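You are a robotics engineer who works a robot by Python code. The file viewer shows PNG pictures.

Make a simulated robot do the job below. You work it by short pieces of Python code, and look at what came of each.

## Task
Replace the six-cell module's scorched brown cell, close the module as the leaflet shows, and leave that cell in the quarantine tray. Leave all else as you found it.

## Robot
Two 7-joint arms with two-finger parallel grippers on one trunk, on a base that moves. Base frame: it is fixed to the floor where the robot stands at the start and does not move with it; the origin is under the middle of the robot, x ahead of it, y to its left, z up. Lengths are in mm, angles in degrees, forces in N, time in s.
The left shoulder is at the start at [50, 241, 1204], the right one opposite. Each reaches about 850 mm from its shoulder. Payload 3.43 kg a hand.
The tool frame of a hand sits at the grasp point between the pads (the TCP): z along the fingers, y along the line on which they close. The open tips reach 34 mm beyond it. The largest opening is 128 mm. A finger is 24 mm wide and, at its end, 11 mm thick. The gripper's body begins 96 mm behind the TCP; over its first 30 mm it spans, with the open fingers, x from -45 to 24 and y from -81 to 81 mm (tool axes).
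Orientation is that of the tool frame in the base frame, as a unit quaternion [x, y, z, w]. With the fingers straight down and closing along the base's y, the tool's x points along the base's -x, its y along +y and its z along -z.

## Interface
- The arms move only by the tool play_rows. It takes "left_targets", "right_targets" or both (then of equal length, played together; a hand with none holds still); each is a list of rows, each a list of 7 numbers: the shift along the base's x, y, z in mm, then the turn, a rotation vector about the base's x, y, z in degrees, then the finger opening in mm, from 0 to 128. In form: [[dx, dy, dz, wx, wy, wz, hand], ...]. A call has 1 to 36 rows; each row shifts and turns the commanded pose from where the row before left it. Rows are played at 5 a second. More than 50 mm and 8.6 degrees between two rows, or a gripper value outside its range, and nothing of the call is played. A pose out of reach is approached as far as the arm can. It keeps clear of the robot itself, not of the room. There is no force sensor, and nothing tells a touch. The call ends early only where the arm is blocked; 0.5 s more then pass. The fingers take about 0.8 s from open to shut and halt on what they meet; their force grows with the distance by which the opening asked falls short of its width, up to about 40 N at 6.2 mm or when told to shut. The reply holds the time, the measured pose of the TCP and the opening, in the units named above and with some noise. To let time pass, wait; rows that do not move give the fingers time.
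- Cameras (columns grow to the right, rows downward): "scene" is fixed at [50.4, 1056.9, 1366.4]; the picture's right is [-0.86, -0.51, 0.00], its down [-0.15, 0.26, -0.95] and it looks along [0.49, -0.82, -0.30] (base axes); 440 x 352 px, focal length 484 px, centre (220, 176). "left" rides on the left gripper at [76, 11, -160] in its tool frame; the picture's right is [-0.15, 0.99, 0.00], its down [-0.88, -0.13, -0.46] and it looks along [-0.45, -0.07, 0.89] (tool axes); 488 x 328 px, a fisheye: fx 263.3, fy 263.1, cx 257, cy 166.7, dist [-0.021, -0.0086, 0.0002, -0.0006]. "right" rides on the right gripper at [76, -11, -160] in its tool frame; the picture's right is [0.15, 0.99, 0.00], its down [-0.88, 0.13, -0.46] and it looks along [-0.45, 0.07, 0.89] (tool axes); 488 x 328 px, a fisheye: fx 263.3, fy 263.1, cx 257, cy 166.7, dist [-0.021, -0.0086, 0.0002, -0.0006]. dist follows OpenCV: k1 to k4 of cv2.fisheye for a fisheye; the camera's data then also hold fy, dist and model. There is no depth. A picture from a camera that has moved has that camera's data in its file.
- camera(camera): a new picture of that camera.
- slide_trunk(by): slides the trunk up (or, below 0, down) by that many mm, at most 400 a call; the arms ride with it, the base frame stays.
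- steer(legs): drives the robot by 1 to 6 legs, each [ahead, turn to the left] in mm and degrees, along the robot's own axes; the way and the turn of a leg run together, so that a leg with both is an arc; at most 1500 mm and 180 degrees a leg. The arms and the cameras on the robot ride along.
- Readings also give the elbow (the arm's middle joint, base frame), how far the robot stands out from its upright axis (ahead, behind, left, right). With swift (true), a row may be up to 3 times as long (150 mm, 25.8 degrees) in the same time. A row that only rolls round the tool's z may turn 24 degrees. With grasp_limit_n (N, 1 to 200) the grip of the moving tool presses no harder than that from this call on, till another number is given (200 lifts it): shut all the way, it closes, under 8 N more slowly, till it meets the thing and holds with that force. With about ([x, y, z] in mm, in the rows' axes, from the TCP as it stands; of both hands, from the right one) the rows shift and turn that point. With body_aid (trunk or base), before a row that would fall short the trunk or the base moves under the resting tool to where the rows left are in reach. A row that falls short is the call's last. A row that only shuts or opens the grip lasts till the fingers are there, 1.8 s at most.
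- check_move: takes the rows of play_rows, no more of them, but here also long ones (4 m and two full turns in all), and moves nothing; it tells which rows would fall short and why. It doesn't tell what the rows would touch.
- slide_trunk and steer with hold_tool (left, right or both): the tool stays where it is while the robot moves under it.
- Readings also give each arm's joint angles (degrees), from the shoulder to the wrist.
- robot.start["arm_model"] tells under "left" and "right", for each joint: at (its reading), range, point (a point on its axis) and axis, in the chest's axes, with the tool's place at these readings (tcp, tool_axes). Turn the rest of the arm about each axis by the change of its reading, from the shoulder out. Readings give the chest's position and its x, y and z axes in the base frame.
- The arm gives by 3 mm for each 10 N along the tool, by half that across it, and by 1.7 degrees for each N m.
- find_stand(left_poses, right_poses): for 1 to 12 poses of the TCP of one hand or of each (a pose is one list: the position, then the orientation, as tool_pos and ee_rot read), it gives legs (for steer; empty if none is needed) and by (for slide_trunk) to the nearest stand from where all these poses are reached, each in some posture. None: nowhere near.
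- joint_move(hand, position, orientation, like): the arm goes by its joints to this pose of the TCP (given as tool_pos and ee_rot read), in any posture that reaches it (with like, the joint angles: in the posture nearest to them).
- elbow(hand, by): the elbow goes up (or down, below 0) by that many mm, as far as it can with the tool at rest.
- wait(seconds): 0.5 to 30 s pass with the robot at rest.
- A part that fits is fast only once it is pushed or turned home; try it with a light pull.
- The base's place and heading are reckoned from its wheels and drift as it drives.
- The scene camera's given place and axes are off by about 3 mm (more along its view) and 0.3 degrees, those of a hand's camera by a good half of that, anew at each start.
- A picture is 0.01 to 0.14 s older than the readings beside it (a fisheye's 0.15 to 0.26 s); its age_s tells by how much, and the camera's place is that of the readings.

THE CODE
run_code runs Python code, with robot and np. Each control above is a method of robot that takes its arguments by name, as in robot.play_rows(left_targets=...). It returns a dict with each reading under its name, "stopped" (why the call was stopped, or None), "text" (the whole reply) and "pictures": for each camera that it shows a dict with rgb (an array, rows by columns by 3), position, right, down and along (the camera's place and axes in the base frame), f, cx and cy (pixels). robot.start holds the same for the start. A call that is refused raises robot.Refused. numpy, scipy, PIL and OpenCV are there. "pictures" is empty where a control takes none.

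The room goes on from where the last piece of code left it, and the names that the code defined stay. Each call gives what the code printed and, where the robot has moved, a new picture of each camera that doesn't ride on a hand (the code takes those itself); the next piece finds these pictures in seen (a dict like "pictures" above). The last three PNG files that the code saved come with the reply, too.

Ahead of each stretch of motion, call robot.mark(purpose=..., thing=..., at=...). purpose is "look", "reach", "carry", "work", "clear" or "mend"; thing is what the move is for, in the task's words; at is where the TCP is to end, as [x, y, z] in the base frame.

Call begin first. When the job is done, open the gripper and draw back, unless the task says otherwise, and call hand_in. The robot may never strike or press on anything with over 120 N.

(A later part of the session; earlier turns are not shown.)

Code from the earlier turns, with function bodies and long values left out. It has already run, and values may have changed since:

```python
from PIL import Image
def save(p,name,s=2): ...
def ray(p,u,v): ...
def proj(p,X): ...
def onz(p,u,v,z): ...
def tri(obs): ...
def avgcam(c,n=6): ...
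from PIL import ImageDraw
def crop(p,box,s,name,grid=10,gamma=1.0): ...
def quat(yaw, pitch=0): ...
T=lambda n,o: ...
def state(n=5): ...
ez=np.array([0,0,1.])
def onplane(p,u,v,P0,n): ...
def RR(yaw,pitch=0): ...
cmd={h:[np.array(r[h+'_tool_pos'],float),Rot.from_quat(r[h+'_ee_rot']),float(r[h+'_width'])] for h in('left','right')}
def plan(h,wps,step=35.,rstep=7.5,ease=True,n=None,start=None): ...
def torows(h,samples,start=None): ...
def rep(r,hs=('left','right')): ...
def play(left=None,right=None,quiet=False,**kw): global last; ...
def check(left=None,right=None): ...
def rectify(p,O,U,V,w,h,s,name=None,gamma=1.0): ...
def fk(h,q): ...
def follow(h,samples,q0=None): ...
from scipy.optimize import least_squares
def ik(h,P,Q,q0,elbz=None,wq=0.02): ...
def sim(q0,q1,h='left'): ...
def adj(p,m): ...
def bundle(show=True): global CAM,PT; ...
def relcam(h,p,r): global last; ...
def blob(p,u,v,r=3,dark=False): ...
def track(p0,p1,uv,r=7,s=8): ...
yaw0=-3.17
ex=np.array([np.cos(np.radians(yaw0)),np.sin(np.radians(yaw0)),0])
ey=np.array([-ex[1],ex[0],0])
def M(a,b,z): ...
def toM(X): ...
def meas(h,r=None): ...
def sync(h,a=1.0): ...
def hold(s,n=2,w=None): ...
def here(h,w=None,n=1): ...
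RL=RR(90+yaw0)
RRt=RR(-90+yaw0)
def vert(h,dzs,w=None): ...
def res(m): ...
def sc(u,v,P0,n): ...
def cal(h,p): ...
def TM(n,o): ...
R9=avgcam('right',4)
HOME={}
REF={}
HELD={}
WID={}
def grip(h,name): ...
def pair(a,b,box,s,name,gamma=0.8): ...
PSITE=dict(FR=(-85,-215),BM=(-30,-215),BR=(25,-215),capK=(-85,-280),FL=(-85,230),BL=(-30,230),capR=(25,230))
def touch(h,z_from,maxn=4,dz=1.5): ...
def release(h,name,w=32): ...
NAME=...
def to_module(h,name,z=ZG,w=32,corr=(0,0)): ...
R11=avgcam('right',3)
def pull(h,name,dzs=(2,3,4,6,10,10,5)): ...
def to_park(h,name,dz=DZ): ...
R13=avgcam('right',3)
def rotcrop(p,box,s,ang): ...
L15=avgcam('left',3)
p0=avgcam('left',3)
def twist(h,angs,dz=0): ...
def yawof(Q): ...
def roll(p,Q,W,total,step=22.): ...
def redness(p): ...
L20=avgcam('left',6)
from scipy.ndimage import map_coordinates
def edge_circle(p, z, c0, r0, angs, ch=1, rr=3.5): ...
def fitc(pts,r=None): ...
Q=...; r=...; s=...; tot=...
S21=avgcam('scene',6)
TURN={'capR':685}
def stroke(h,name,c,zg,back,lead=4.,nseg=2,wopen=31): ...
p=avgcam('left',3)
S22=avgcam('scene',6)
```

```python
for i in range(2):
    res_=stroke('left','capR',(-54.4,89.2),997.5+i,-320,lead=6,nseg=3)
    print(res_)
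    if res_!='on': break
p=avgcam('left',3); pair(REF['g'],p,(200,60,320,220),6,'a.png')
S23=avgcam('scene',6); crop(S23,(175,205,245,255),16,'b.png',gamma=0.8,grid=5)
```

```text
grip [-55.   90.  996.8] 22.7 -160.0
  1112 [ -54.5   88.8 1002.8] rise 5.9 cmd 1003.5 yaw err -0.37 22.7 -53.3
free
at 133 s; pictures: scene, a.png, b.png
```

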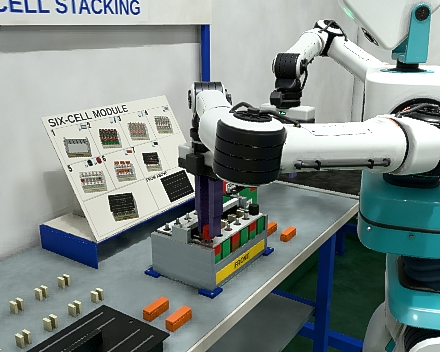

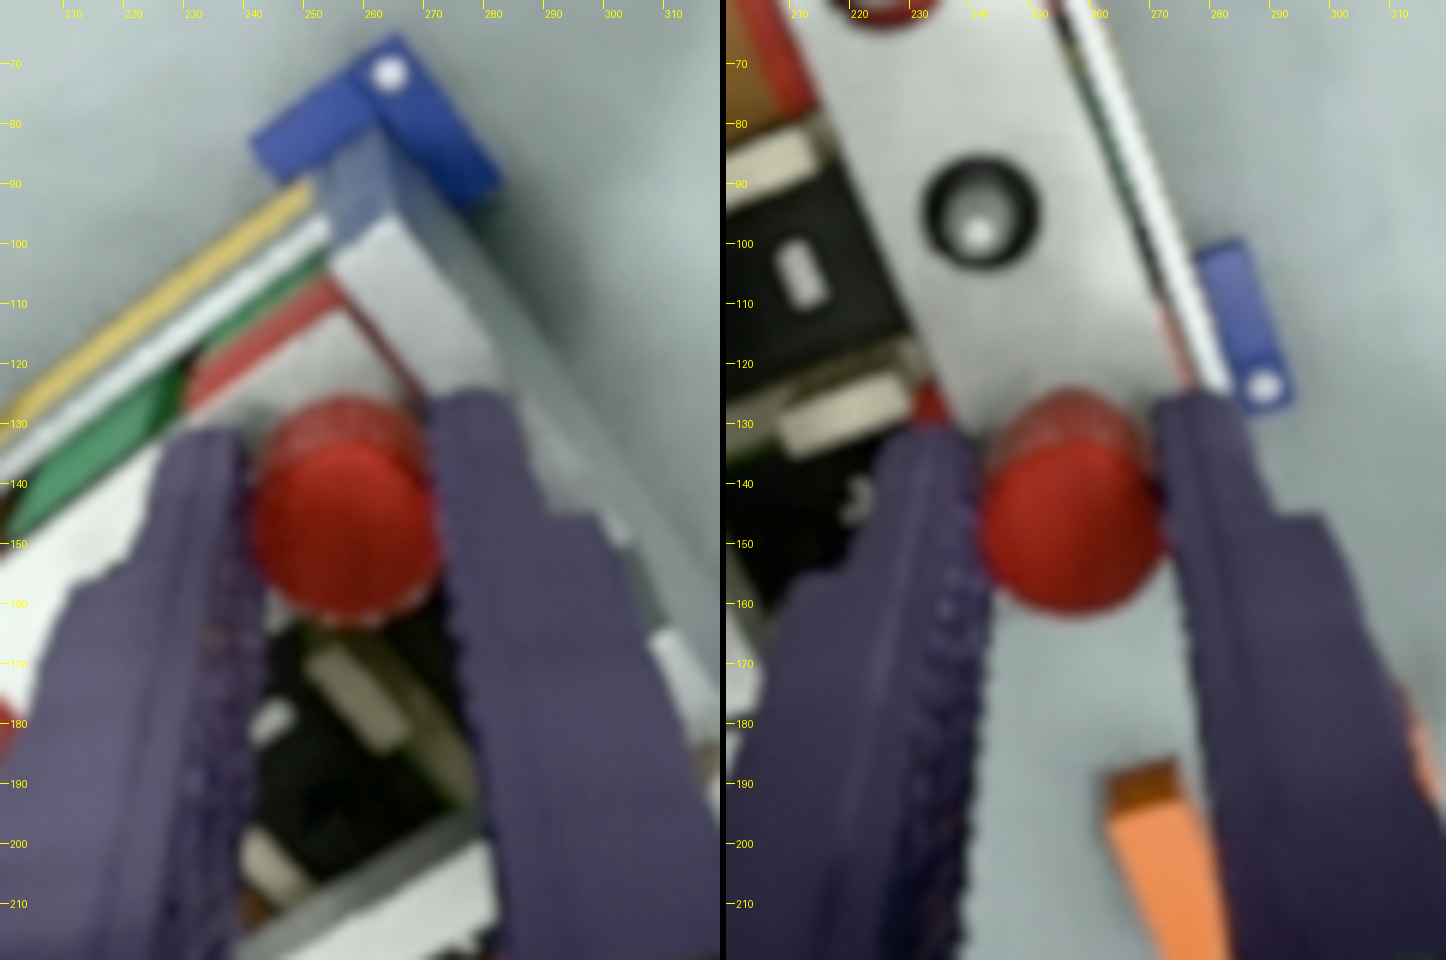

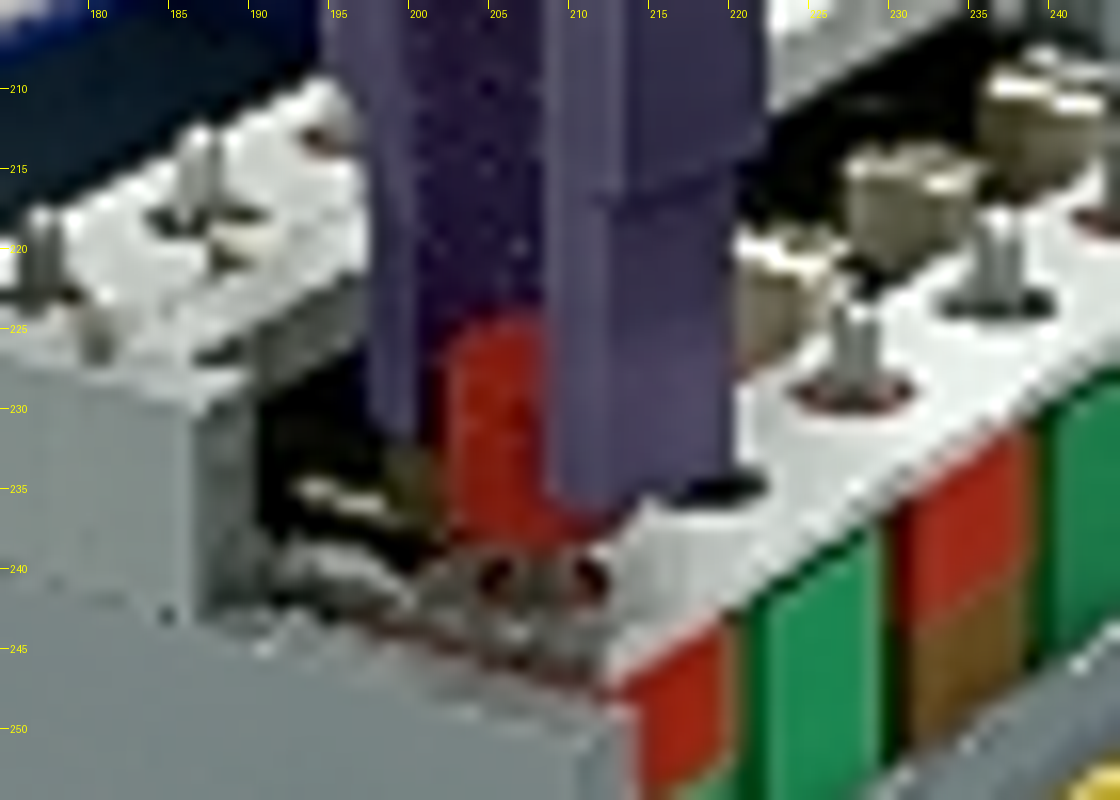

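```python
HOME['capR']=(M(-54.4,89.2,994.3),RL); WID['capR']=22.7
robot.mark(purpose='carry',thing=NAME['capR'],at=M(*PSITE['capR'],893).round().tolist())
a,b=PSITE['capR']; zc=893
s=vert('left',[6,10]); st=s[-1]
s+=plan('left',[(M(-50,100,1034),),(M(0,175,1026),RL),(M(a,b-4,955),),(M(a,b,zc+8),)],step=36,start=st)+[(M(a,b,z),RL,0) for z in (zc+4,zc+1.5,zc+0.3,zc+0.3)]
r=play(left=s); print(toM(meas('left')[0]))
p=avgcam('left',3); pair(REF['g'],p,(200,60,320,220),6,'a.png')
```

```text
left pos [616.7, 438.0, 892.8] err [-1.1  0.2 -0.5] rot err [-0.2 -0.3 -0.6] w 22.7 j [82, 44, -92, 78, -94, 82, -74]
t 136.1 stopped None chest z 1205.3
[ 24.1 229.5 892.5]
at 136 s; pictures: scene, a.png
```

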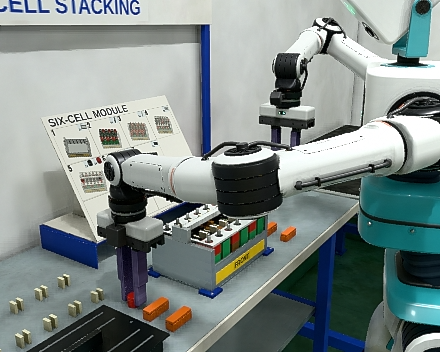

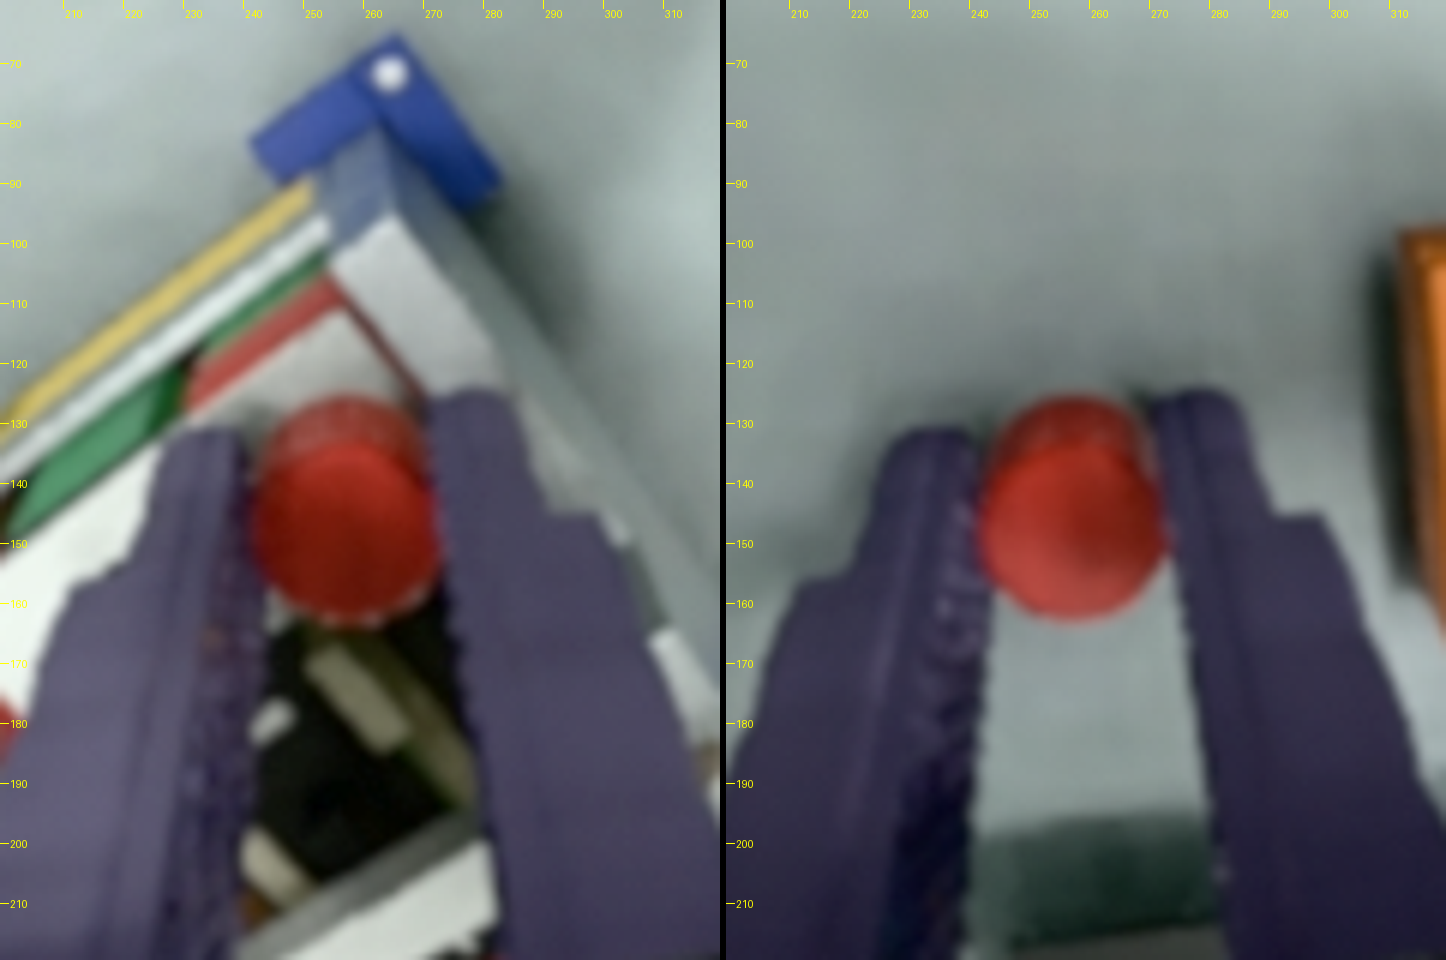

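```python
play(left=vert('left',[-1,0]),quiet=True); print(toM(meas('left')[0]))
release('left','capR',w=34)
sl=plan('left',[(M(25,230,930),),(M(10,235,1035),)],step=35)
robot.mark(purpose='reach',thing=NAME['capK'],at=M(-54.8,-90.3,995).round().tolist())
Q0=RR(-238)
sr=plan('right',[(M(-54.8,-160,1040),RR(-165),32),(M(-54.8,-92,1022),RR(-228),32),(M(-54.8,-90.3,995.5),Q0,32)],step=30,rstep=8.2)
N=len(sr); print(N); check(left=sl+[sl[-1]]*(N-len(sl)),right=sr)
st=sr[-1]; rows=torows('right',sr+roll(st[0],st[1],32,318,23.5)); print(len(rows),robot.check_move(right_targets=rows[:36])['text'])
```

```text
[ 24.2 229.3 892.3]
19
every row is in reach
34 every row is in reach
at 138 s; pictures: scene
```

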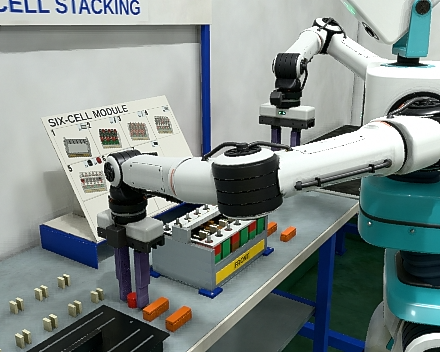

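```python
r=play(left=sl,right=hold(sr,2)); print(toM(meas('right')[0]))
R24=avgcam('right',4); crop(R24,(180,50,340,225),6,'a.png',gamma=0.6)
def intool(h,p,u,v,zt):
    # pixel -> point in the tool frame at depth zt, by the calibrated camera
    P_,Q_=meas(h); q=cal(h,p); X=onplane(q,u,v,P_+Q_.apply([0,0,zt]),Q_.apply([0,0,1])); return Q_.inv().apply(X-P_).round(1),toM(X)
print('earlier view',toM(onz(cal('right',R13),258,143.5,973.3)))
```

```text
left pos [600.6, 445.3, 1033.5] err [-2.5  1.7 -1.5] rot err [-0.2 -0.3 -0.6] w 33.4 j [97, 48, -88, 82, -86, 97, -73]
right pos [519.1, 120.7, 993.6] err [-1.3 -1.7 -1.9] rot err [-0.2  0.1  0. ] w 32.0 j [131, 1, -126, 104, -49, 54, 148]
t 141.9 stopped None chest z 1201.5
[-55.4 -91.7 993.7]
earlier view [-55.2 -85.9 973.3]
at 142 s; pictures: scene, a.png
```

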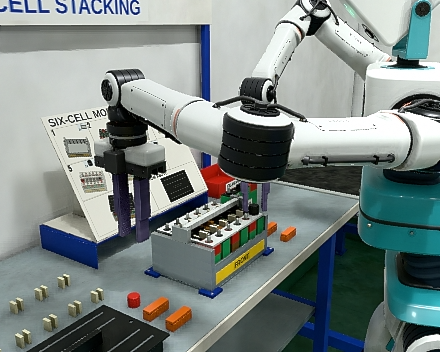

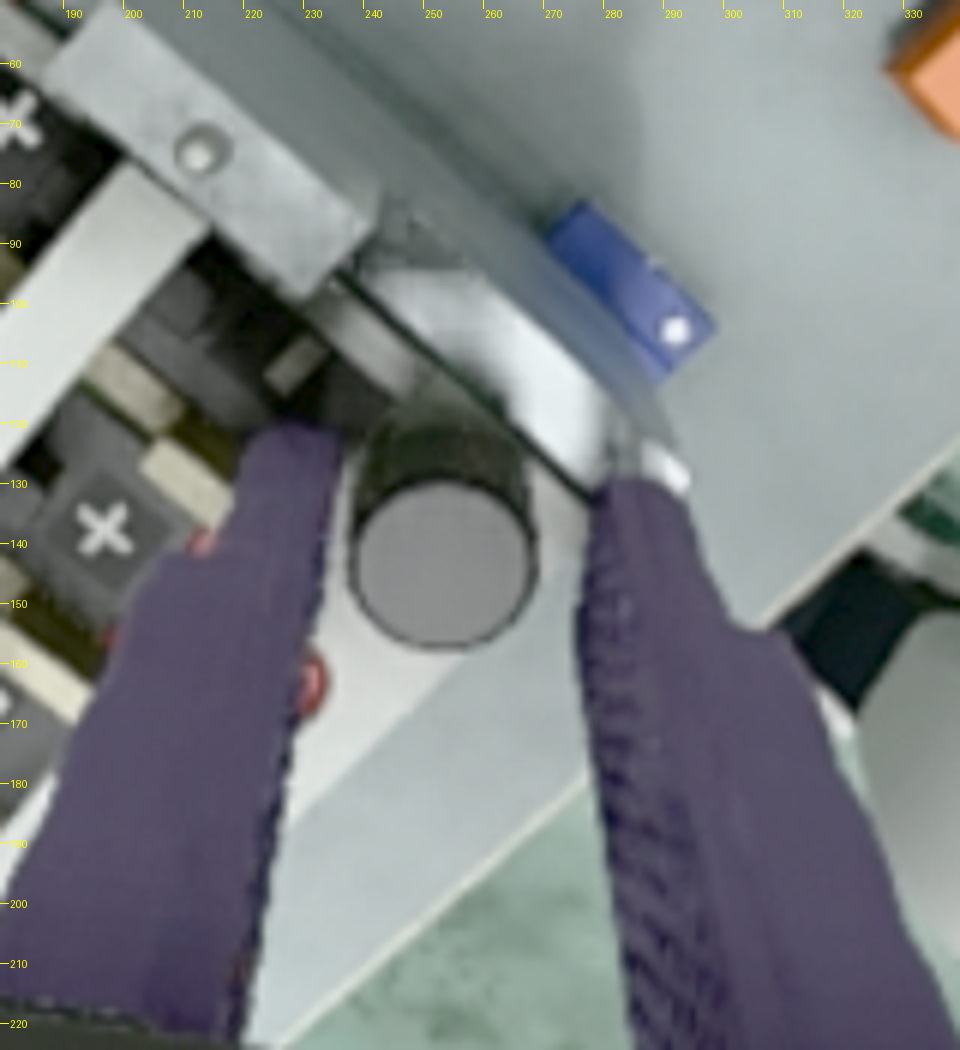

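```python
TURN['capK']=0
robot.mark(purpose='work',thing=NAME['capK'],at=M(-54.1,-90.9,1002).round().tolist())
cK=(-53.8,-89.9)
p2=M(*cK,995.5); Q=cmd['right'][1]
r=play(right=[(p2,Q,32),(p2,Q,0),(p2,Q,0),(p2,Q,0)]); z0=meas('right')[0][2]; print(toM(meas('right')[0]))
s=[(p2+ez*1.5,Q,0)]+roll(p2+ez*1.5,Q,0,155,23.5)
r=play(right=s); print(toM(meas('right')[0]))
r=play(right=roll(*cmd['right'],155,23.5)); print(toM(meas('right')[0])); TURN['capK']=310
p=avgcam('right',3); pair(R24,p,(200,60,320,220),6,'a.png',gamma=0.6)
```

```text
right pos [520.9, 122.1, 993.8] err [-0.5 -0.6 -1.7] rot err [-0.1  0.1  0.1] w 22.7 j [131, 1, -126, 104, -49, 54, 148]
t 143.2 stopped None chest z 1201.5
[-54.  -90.2 993.8]
right pos [522.3, 121.4, 995.6] err [ 0.9 -1.3 -1.4] rot err [ 0.1 -0.1  0.1] w 22.7 j [113, 10, -108, 104, -71, 73, 5]
t 145.4 stopped None chest z 1201.0
[-53.2 -91.2 994.9]
right pos [520.6, 122.6, 996.4] err [-0.8 -0.1 -0.6] rot err [ 0.   0.2 -0.2] w 22.7 j [102, 12, -97, 104, -79, 83, -148]
t 147.4 stopped None chest z 1201.3
[-54.  -91.1 996. ]
at 147 s; pictures: scene, a.png
```

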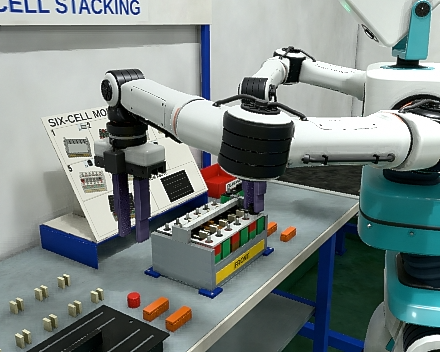

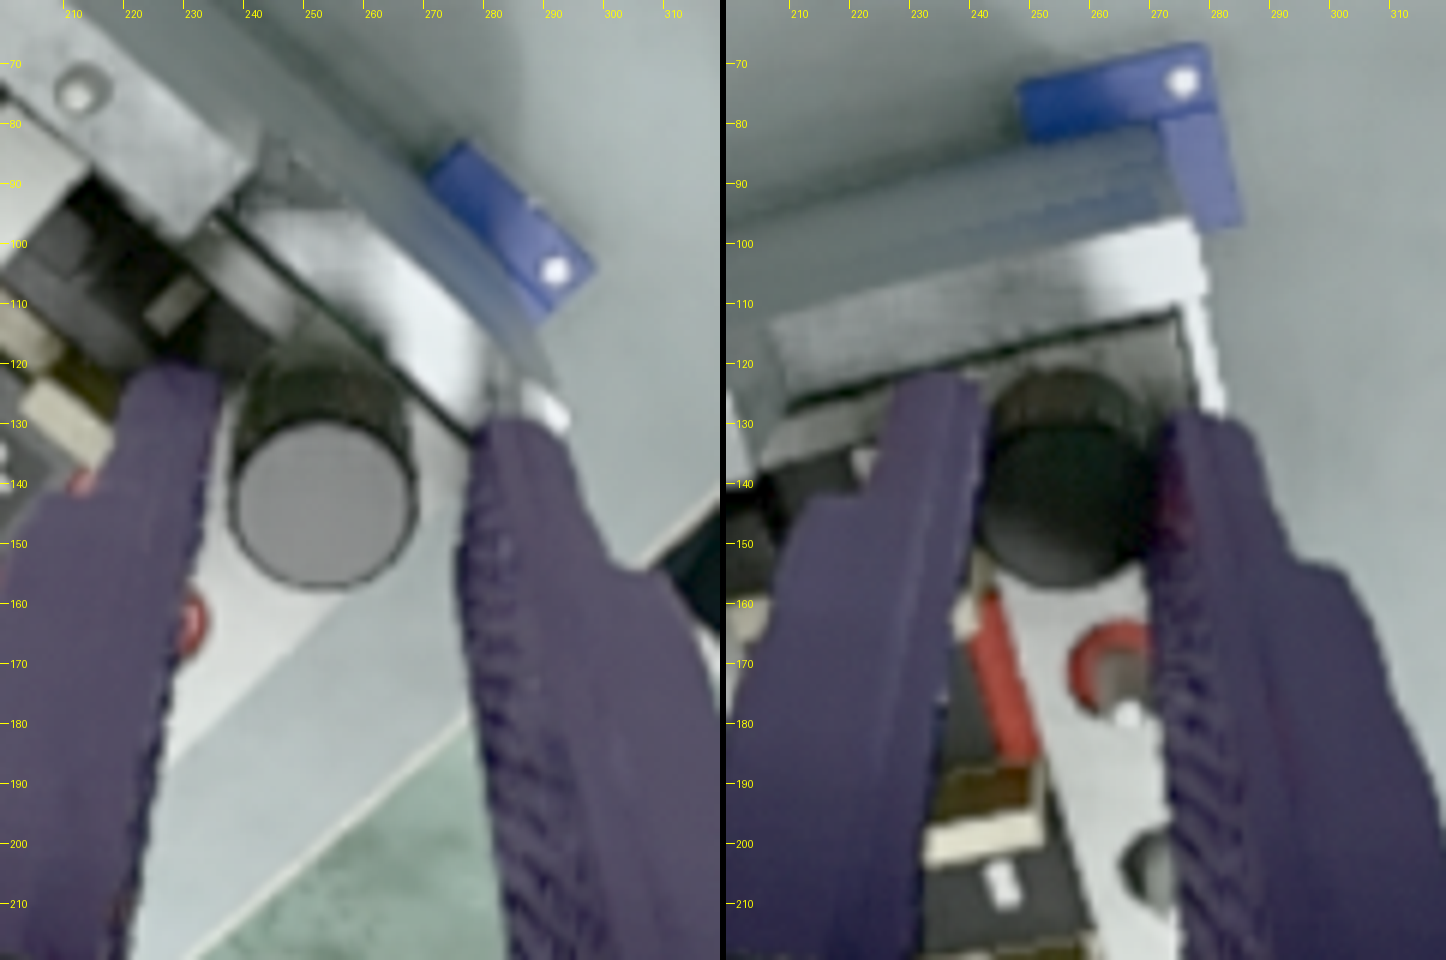

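```python
cK=(-53.9,-90.3)
for i in range(2):
    res_=stroke('right','capK',cK,996.5+i,-310,lead=2.5 if i==0 else 2.5,nseg=1,wopen=32); print(res_)
    if res_=='stopped': break
p=avgcam('right',3); pair(REF['g'],p,(200,60,320,220),6,'a.png',gamma=0.6)
```

```text
grip [-53.6 -90.7 995.4] 22.6 149.2
  620 [-54.  -91.1 996.8] rise 1.4 cmd 999.0 yaw err -0.22 22.6 -147.5
free
 grip [-53.8 -91.1 996.5] 23.0 150.1
  930 [-53.7 -91.1 997.5] rise 1.0 cmd 1000.0 yaw err 0.04 23.0 -147.5
on
at 165 s; pictures: scene, a.png
```

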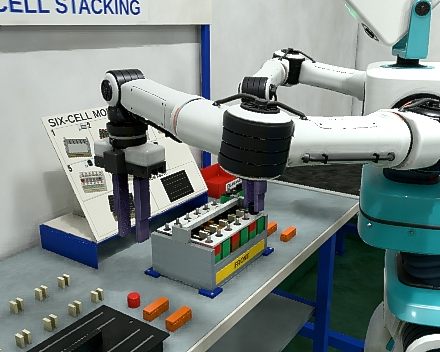

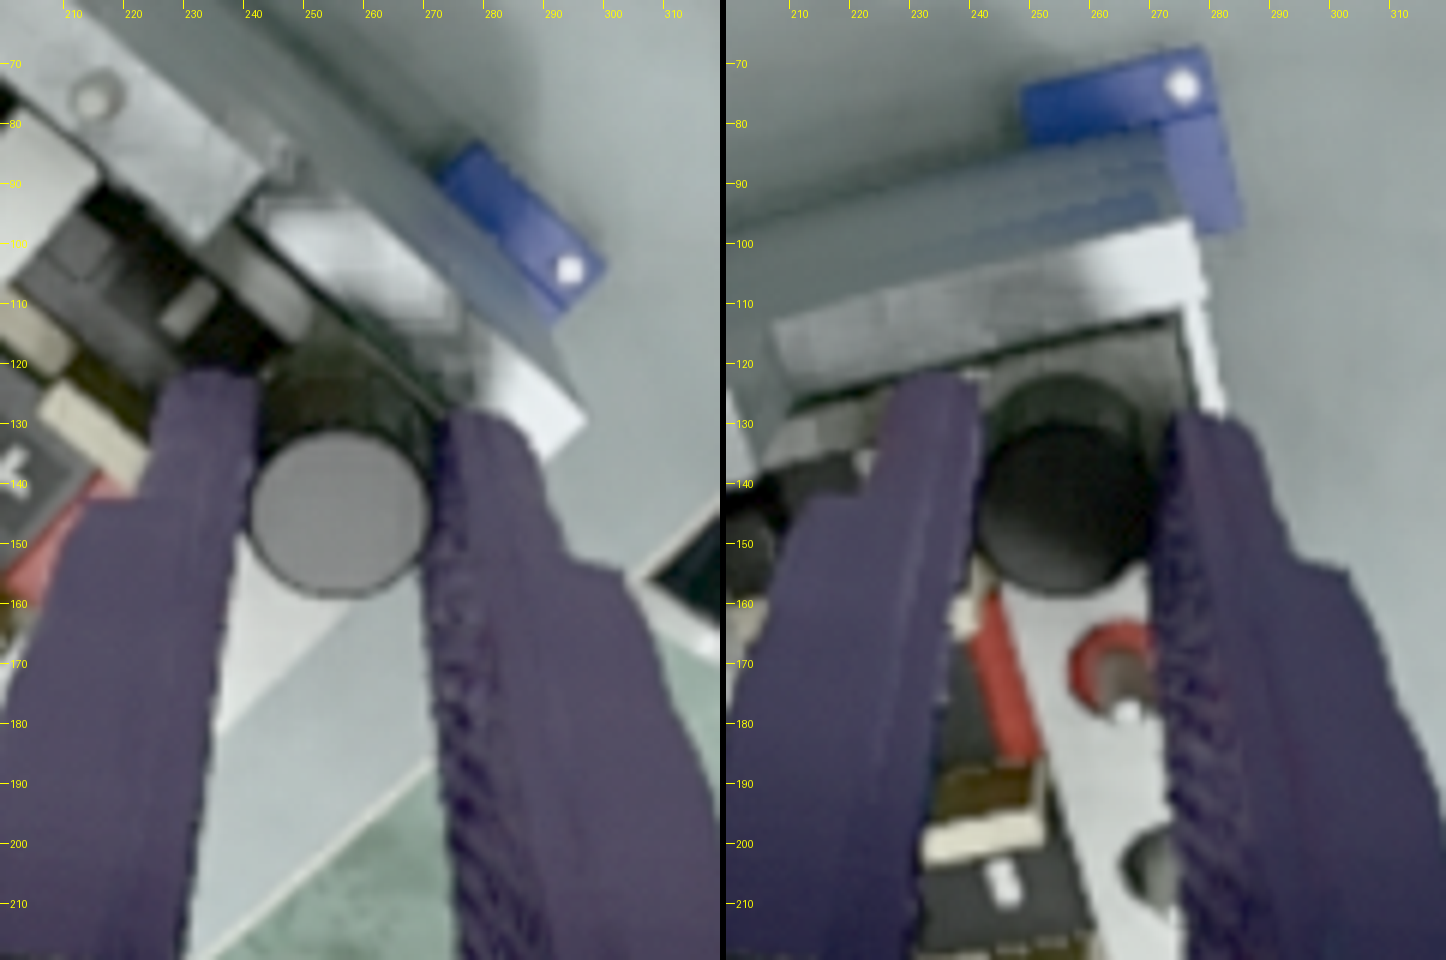

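```python
h='right'; p,Q,W=cmd[h]; pm=meas(h)[0]; p1=pm+ez*0.7; p2=M(*cK,997.5)
r=play(right=[(p1,Q,0),(p1,Q,32),(p1,Q,32),(p2,Q,32)]+roll(p2,Q,32,-310,23.5),quiet=True)
r=play(right=here(h,0,2),quiet=True); g=meas(h); z0=g[0][2]; REF['g']=avgcam(h,2); print(toM(g[0]))
p,Q,W=cmd[h]
for ang in (165,30,45,60):
    s=([(p+ez*3,Q,0),(p+ez*5.5,Q,0)] if ang==165 else []); st=s[-1] if s else cmd[h]
    r=play(right=s+roll(*st,ang,23.5),quiet=True); TURN['capK']+=ang
    z=meas(h)[0][2]; print(TURN['capK'],toM(meas(h)[0]),r['right_width'])
    if z-z0>3.8: break
p=avgcam('right',3); pair(REF['g'],p,(200,60,320,220),6,'a.png',gamma=0.6)
```

```text
[-53.3 -90.4 996.6]
1095.0 [ -53.   -91.  1002.5] 22.6
at 173 s; pictures: scene, a.png
```

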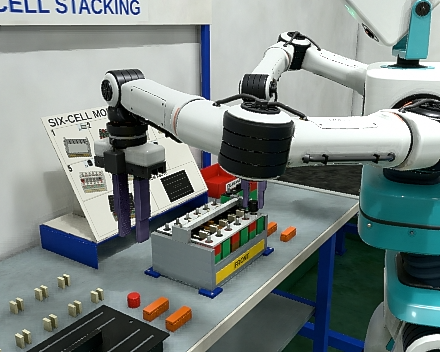

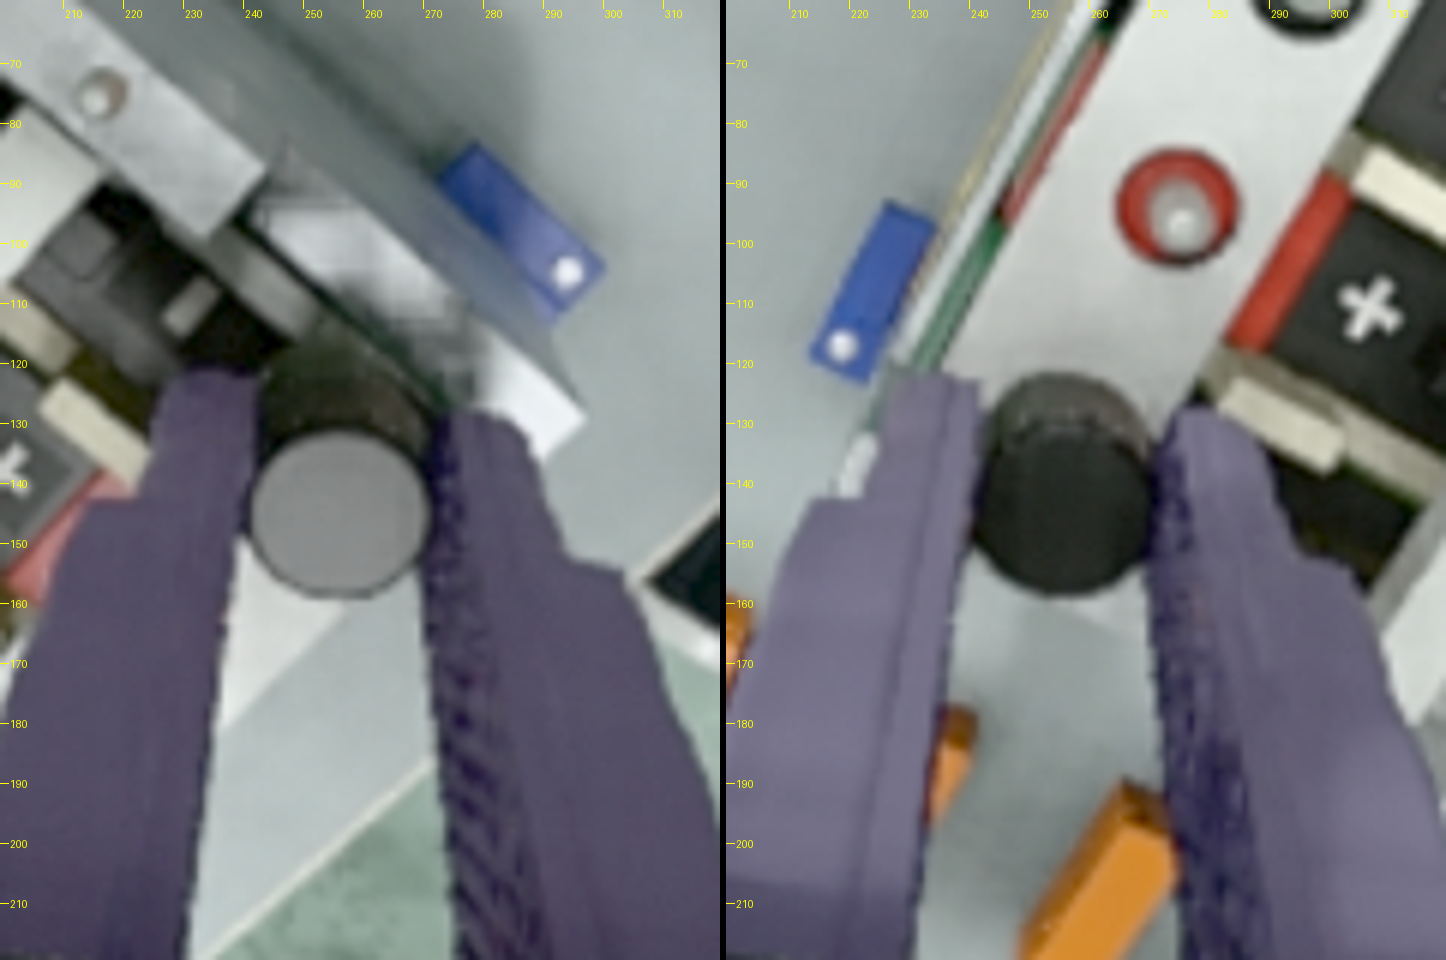

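```python
HOME['capK']=(M(-53.8,-90.8,994.0),RRt); WID['capK']=22.6
a,b=PSITE['capK']; zc=892.3
robot.mark(purpose='carry',thing=NAME['capK'],at=M(a,b,893).round().tolist())
s=vert('right',[6,10]); st=s[-1]
s+=plan('right',[(M(-56,-102,1032),),(M(-72,-190,1015),RRt),(M(a,b+4,945),),(M(a,b,zc+9),)],step=36,start=st)+[(M(a,b,z),RRt,0) for z in (zc+4,zc+1.5,zc,zc)]
r=play(right=s); print(toM(meas('right')[0]))
def rectM(p,h,z,name=None,a0=-90,a1=90,b0=-125,b1=125,s=4,gamma=0.8):
    # top view: columns run to -b (right), rows run to -a (toward the robot)
    q=cal(h,p) if h else p
    im=Image.fromarray(rectify(q,M(a1,b1,z),-ey,-ex,b1-b0,a1-a0,s,gamma=gamma)); d=ImageDraw.Draw(im)
    for b in range(int(np.ceil(b0/10))*10,int(b1),10):
        x=(b1-b)*s; d.line([x,0,x,7],fill='yellow'); d.text((x+2,7),str(b),fill='yellow')
    for a in range(int(np.ceil(a0/10))*10,int(a1),10):
        y=(a1-a)*s; d.line([0,y,7,y],fill='yellow'); d.text((9,y-5),str(a),fill='yellow')
    if name: im.save(name)
    return im
def stack(ims,name,horiz=False):
    W=sum(i.width+4 for i in ims) if horiz else max(i.width for i in ims); H=max(i.height for i in ims) if horiz else sum(i.height+4 for i in ims)
    im=Image.new('RGB',(W,H)); o=0
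    for i in ims:
        im.paste(i,(o,0) if horiz else (0,o)); o+=(i.width if horiz else i.height)+4
    im.save(name)
stack([rectM(p,h,975,a0=-25,a1=25,b0=-115,b1=115,s=6) for p,h in ((R9,'right'),(R11,'right'),(L15,'left'),(REF['BL'],'left'))],'a.png')
```

```text
right pos [479.8, -65.7, 894.4] err [ 0.1 -0.3  2.1] rot err [ 0.1 -0.2  0.1] w 22.6 j [104, 42, -123, 138, -101, 66, 22]
t 176.0 stopped None chest z 1203.1
[ -85.  -280.4  893.4]
at 176 s; pictures: scene, a.png
```

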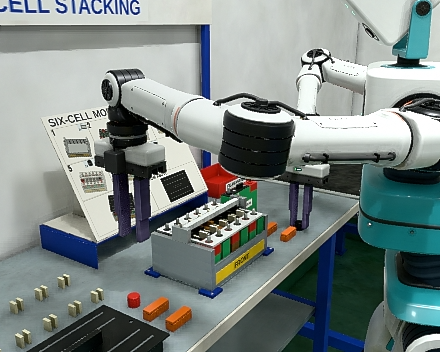

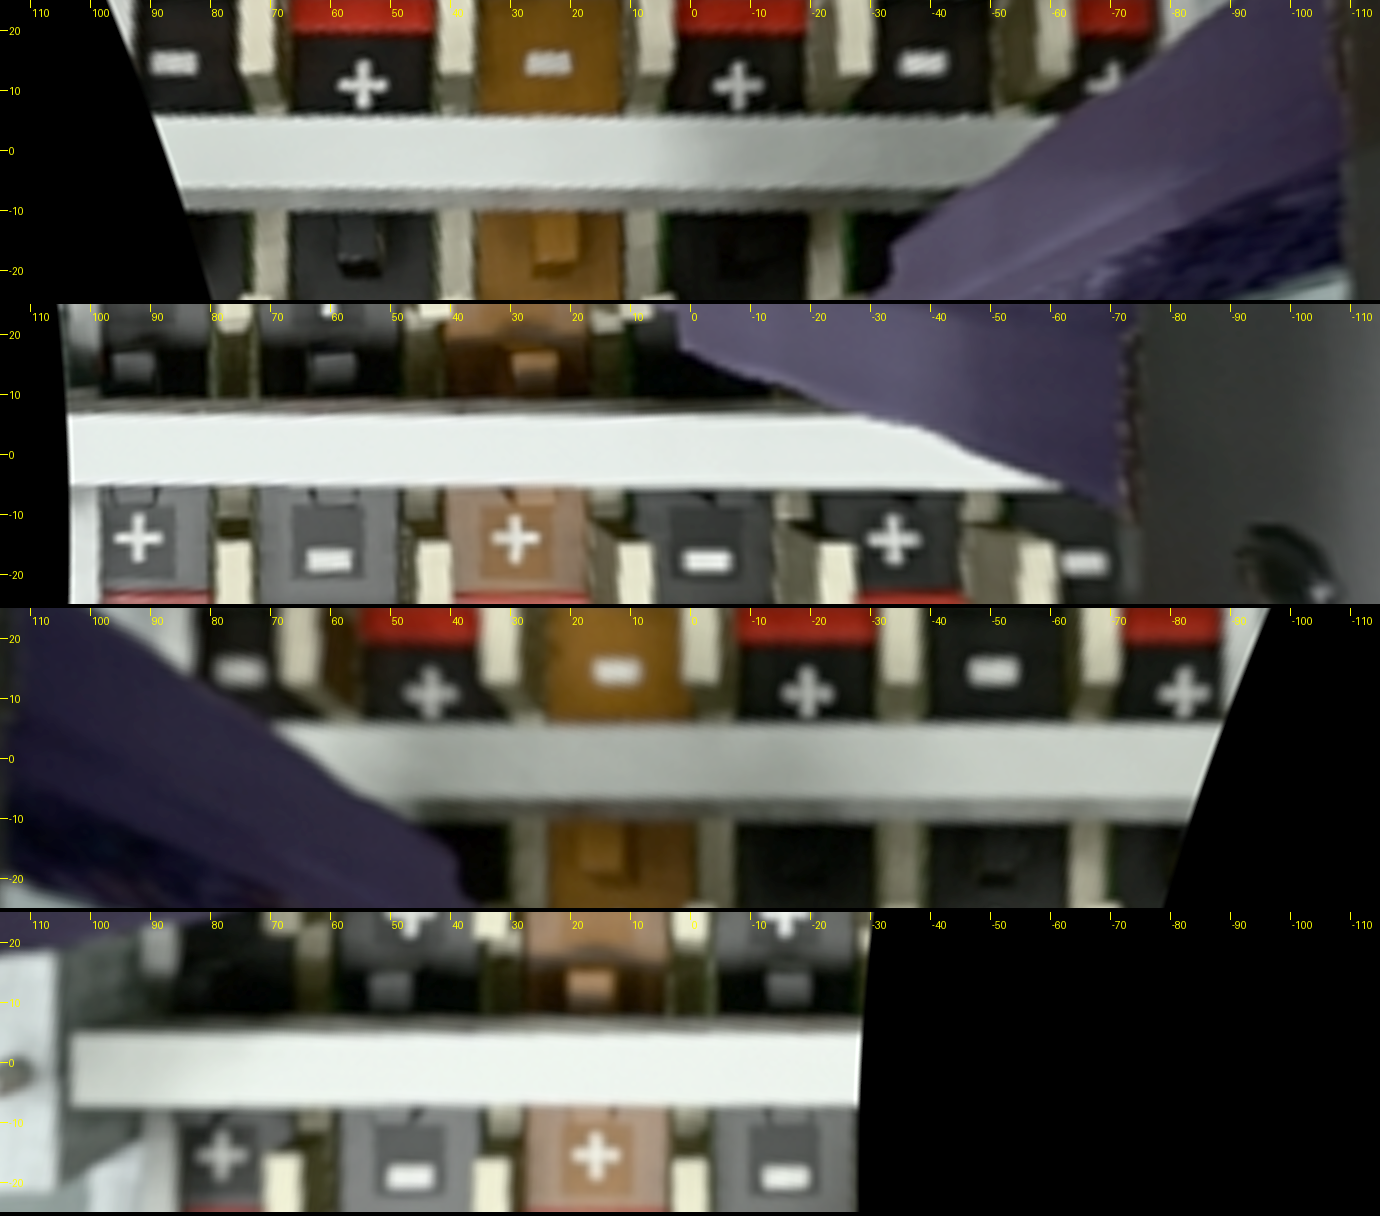

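```python
release('right','capK',w=34)
RC=RR(-180+yaw0)
sr=plan('right',[(M(-85,-280,930),RRt,34),(M(-40,-250,1050),RR(-150),24)],step=35,rstep=8.2)
robot.mark(purpose='reach',thing='carrier',at=M(0,-1,996).round().tolist())
sync('left',0.7)
sl=plan('left',[(M(2,15,1036),RL,24),(M(0.3,-1,1010),)],step=38)+[(M(0.3,-1,z),RL,24) for z in (1001,996.5,996.5,996.5)]
N=max(len(sl),len(sr)); check(left=sl+[sl[-1]]*(N-len(sl)),right=sr+[sr[-1]]*(N-len(sr)))
r=play(left=sl,right=sr); print(toM(meas('left')[0]))
L25=avgcam('left',4); save(L25,'left.png',3)
```

```text
every row is in reach
left pos [581.5, 207.1, 997.7] err [ 1.2 -1.4  1.2] rot err [ 0.   0.  -0.1] w 24.6 j [94, 26, -90, 98, -86, 92, -35]
right pos [526.4, -37.9, 1049.5] err [ 0.1  0.  -0.5] rot err [ 0.3 -0.1 -0.2] w 24.6 j [125, 41, -111, 126, -67, 78, 62]
t 179.6 stopped None chest z 1203.2
[  1.2  -2.5 996.9]
at 180 s; pictures: scene, left.png
```

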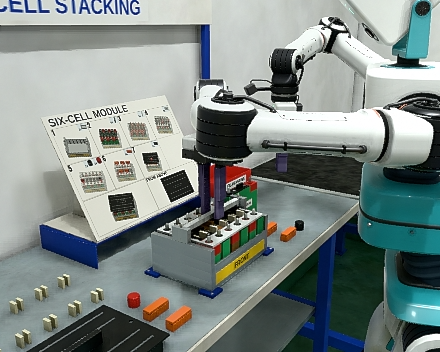

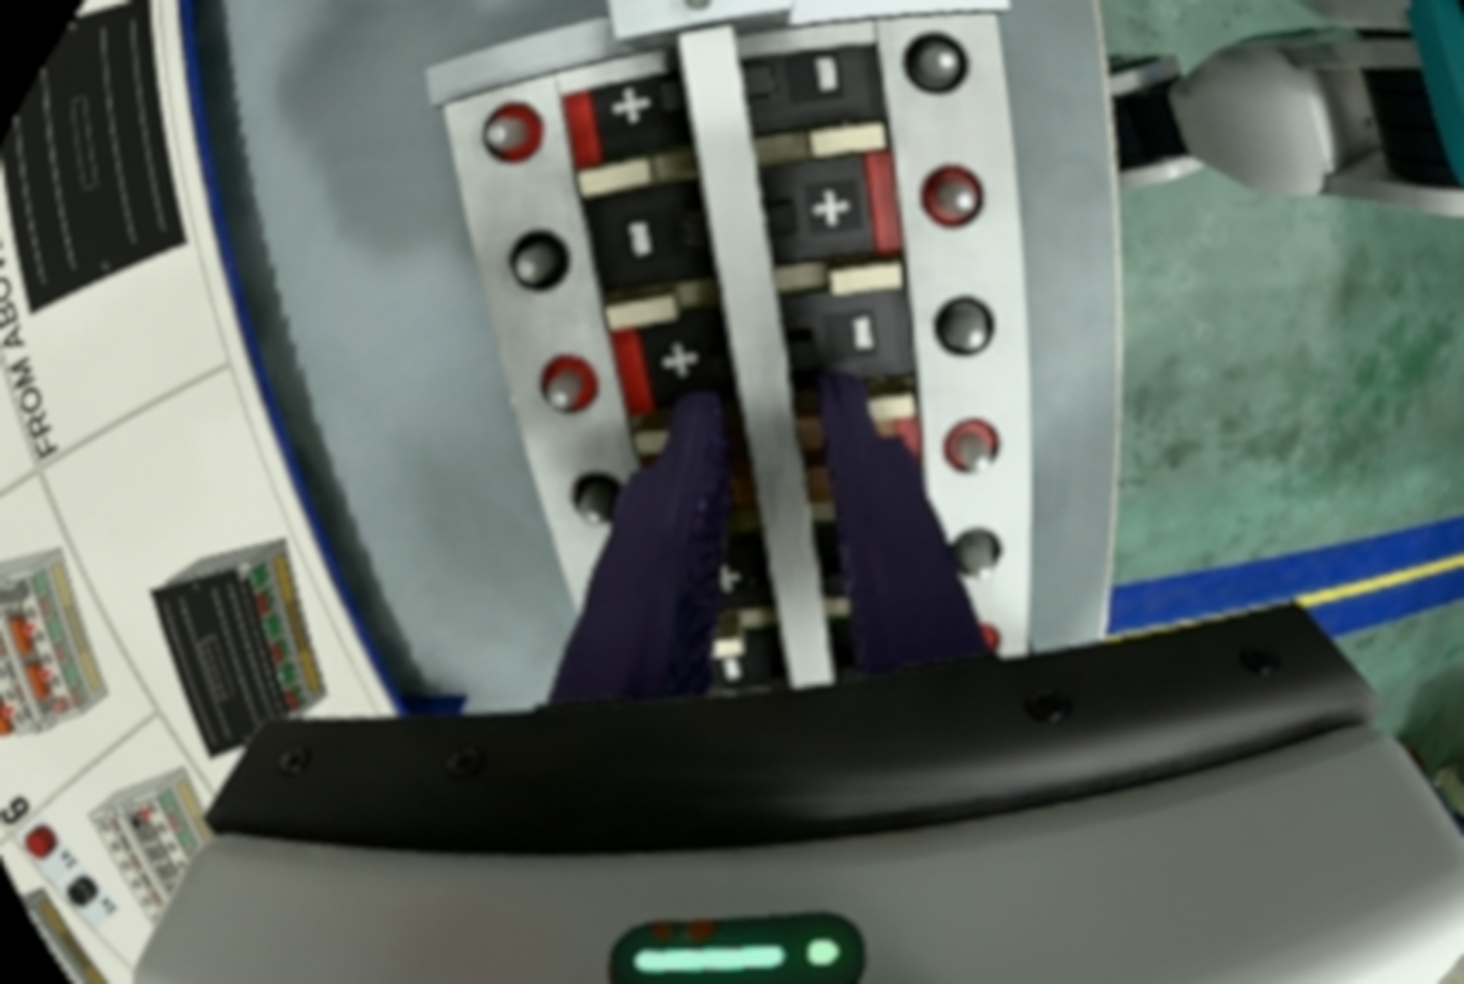

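```python
grip('left','carrier'); CMD_carrier=[cmd['left'][0].copy(),cmd['left'][1]]
robot.mark(purpose='work',thing='carrier',at=(cmd['left'][0]+ez*48).round().tolist())
r=play(left=vert('left',[2,3,3,3,0])); z=meas('left')[0][2]; print(toM(meas('left')[0]))
if z-HOME['carrier'][0][2]>7:
    r=play(left=vert('left',[4,8,10,10,5,0,0])); print(toM(meas('left')[0]))
HELD['carrier']=avgcam('left',4); pair(REF['carrier'],HELD['carrier'],(130,0,360,230),3,'a.png')
S26=avgcam('scene',4); crop(S26,(135,155,305,305),7,'b.png',gamma=0.8)
```

```text
carrier gripped 10.9 at [  1.1  -2.4 996.9] cmd [  0.3  -1.  996.5] rot [-0.01  0.02 -0.07]
left pos [581.5, 207.9, 1007.7] err [ 1.2 -0.6  0.2] rot err [ 0.   0.  -0.1] w 10.9 j [95, 26, -89, 98, -85, 93, -35]
t 181.9 stopped None chest z 1203.2
[   1.1   -1.9 1007.6]
left pos [581.1, 207.8, 1045.3] err [ 0.8 -0.7  0.8] rot err [ 0.   0.  -0.1] w 10.9 j [98, 25, -86, 96, -82, 96, -36]
t 183.4 stopped None chest z 1203.2
[   0.6   -1.9 1044.7]
at 183 s; pictures: scene, a.png, b.png
```

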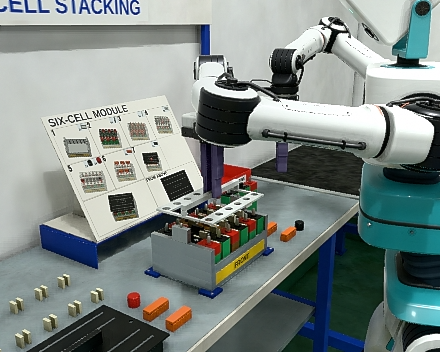

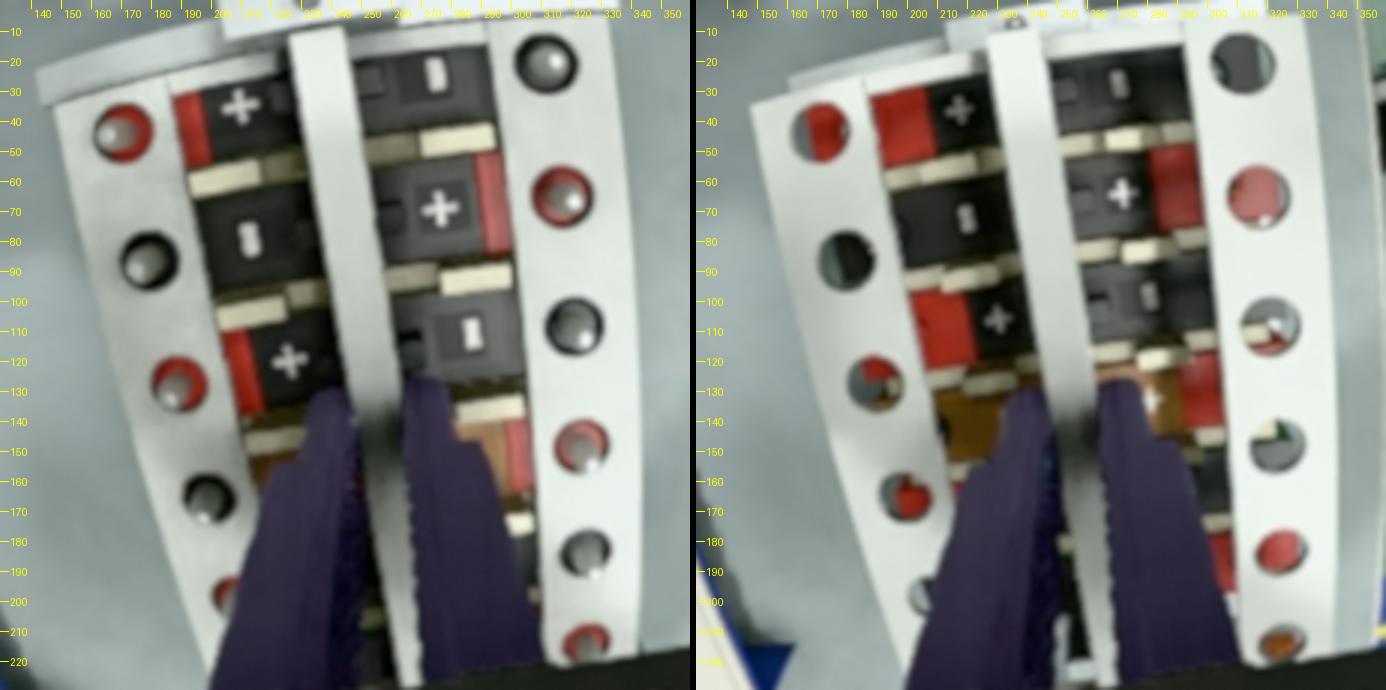

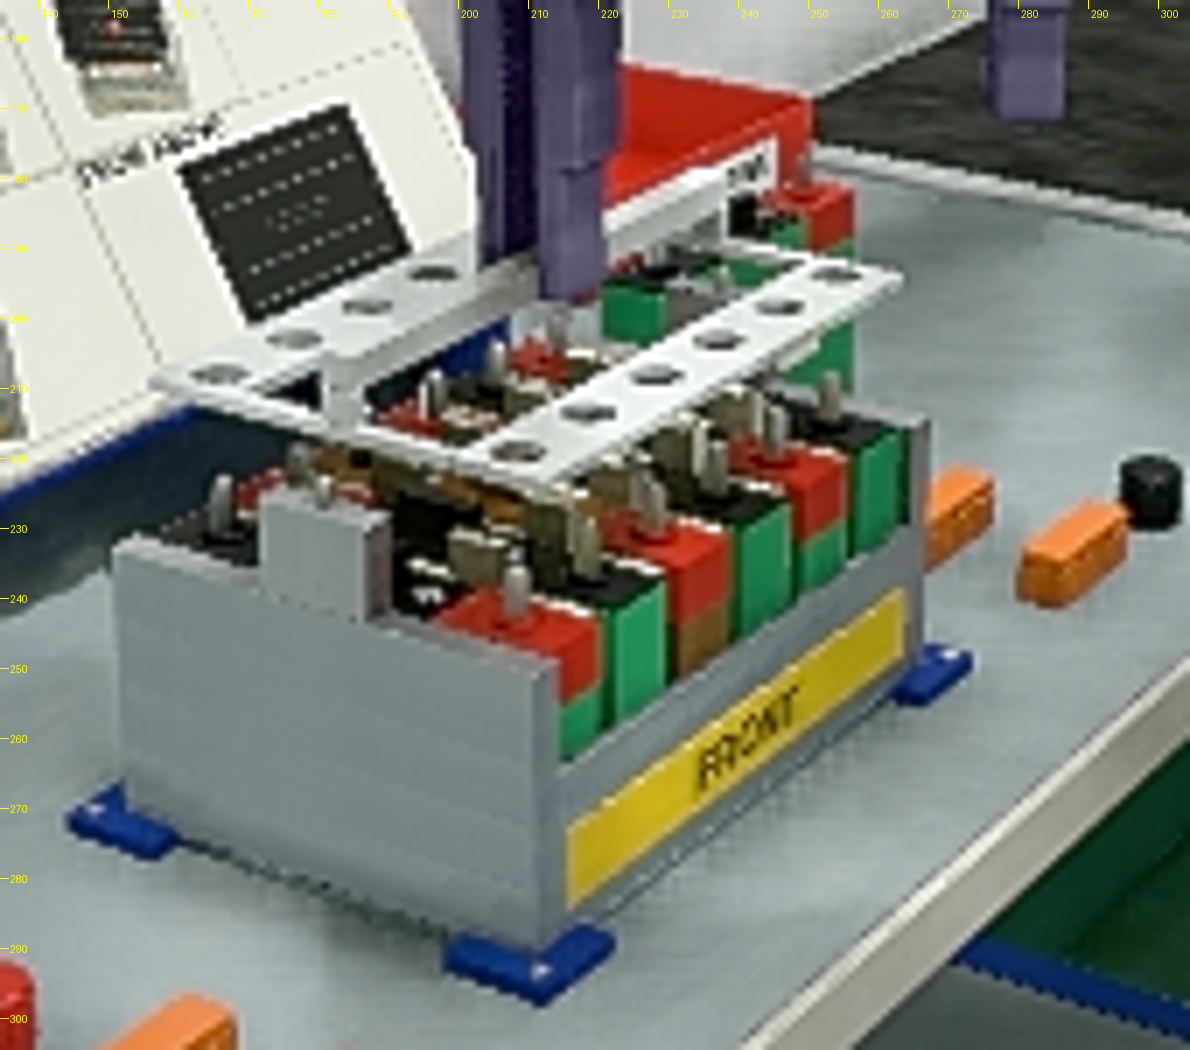

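```python
robot.mark(purpose='carry',thing='carrier',at=M(0,290,1045).round().tolist())
sl=plan('left',[(M(0,290,1047),)],step=38)
r=play(left=sl,quiet=True)
robot.mark(purpose='reach',thing='scorched brown cell',at=M(0,18,985).round().tolist())
sr=plan('right',[(M(0,18,1030),RC,20)],step=35,rstep=8)
check(right=sr+plan('right',[(M(0,18,980),),(M(0,18,1110),)],start=sr[-1]))
r=play(right=hold(sr,2)); print(toM(meas('right')[0]))
R27=avgcam('right',4); save(R27,'right.png',3)
rectM(R27,'right',948,'a.png',s=5)
```

```text
every row is in reach
right pos [581.8, 227.4, 1029.5] err [ 0.7 -0.1 -0.5] rot err [-0.2 -0.2 -0.3] w 19.9 j [112, -10, -110, 67, -60, 79, 87]
t 188.1 stopped None chest z 1204.3
[   0.5   18.1 1030.2]
at 188 s; pictures: scene, right.png, a.png
```

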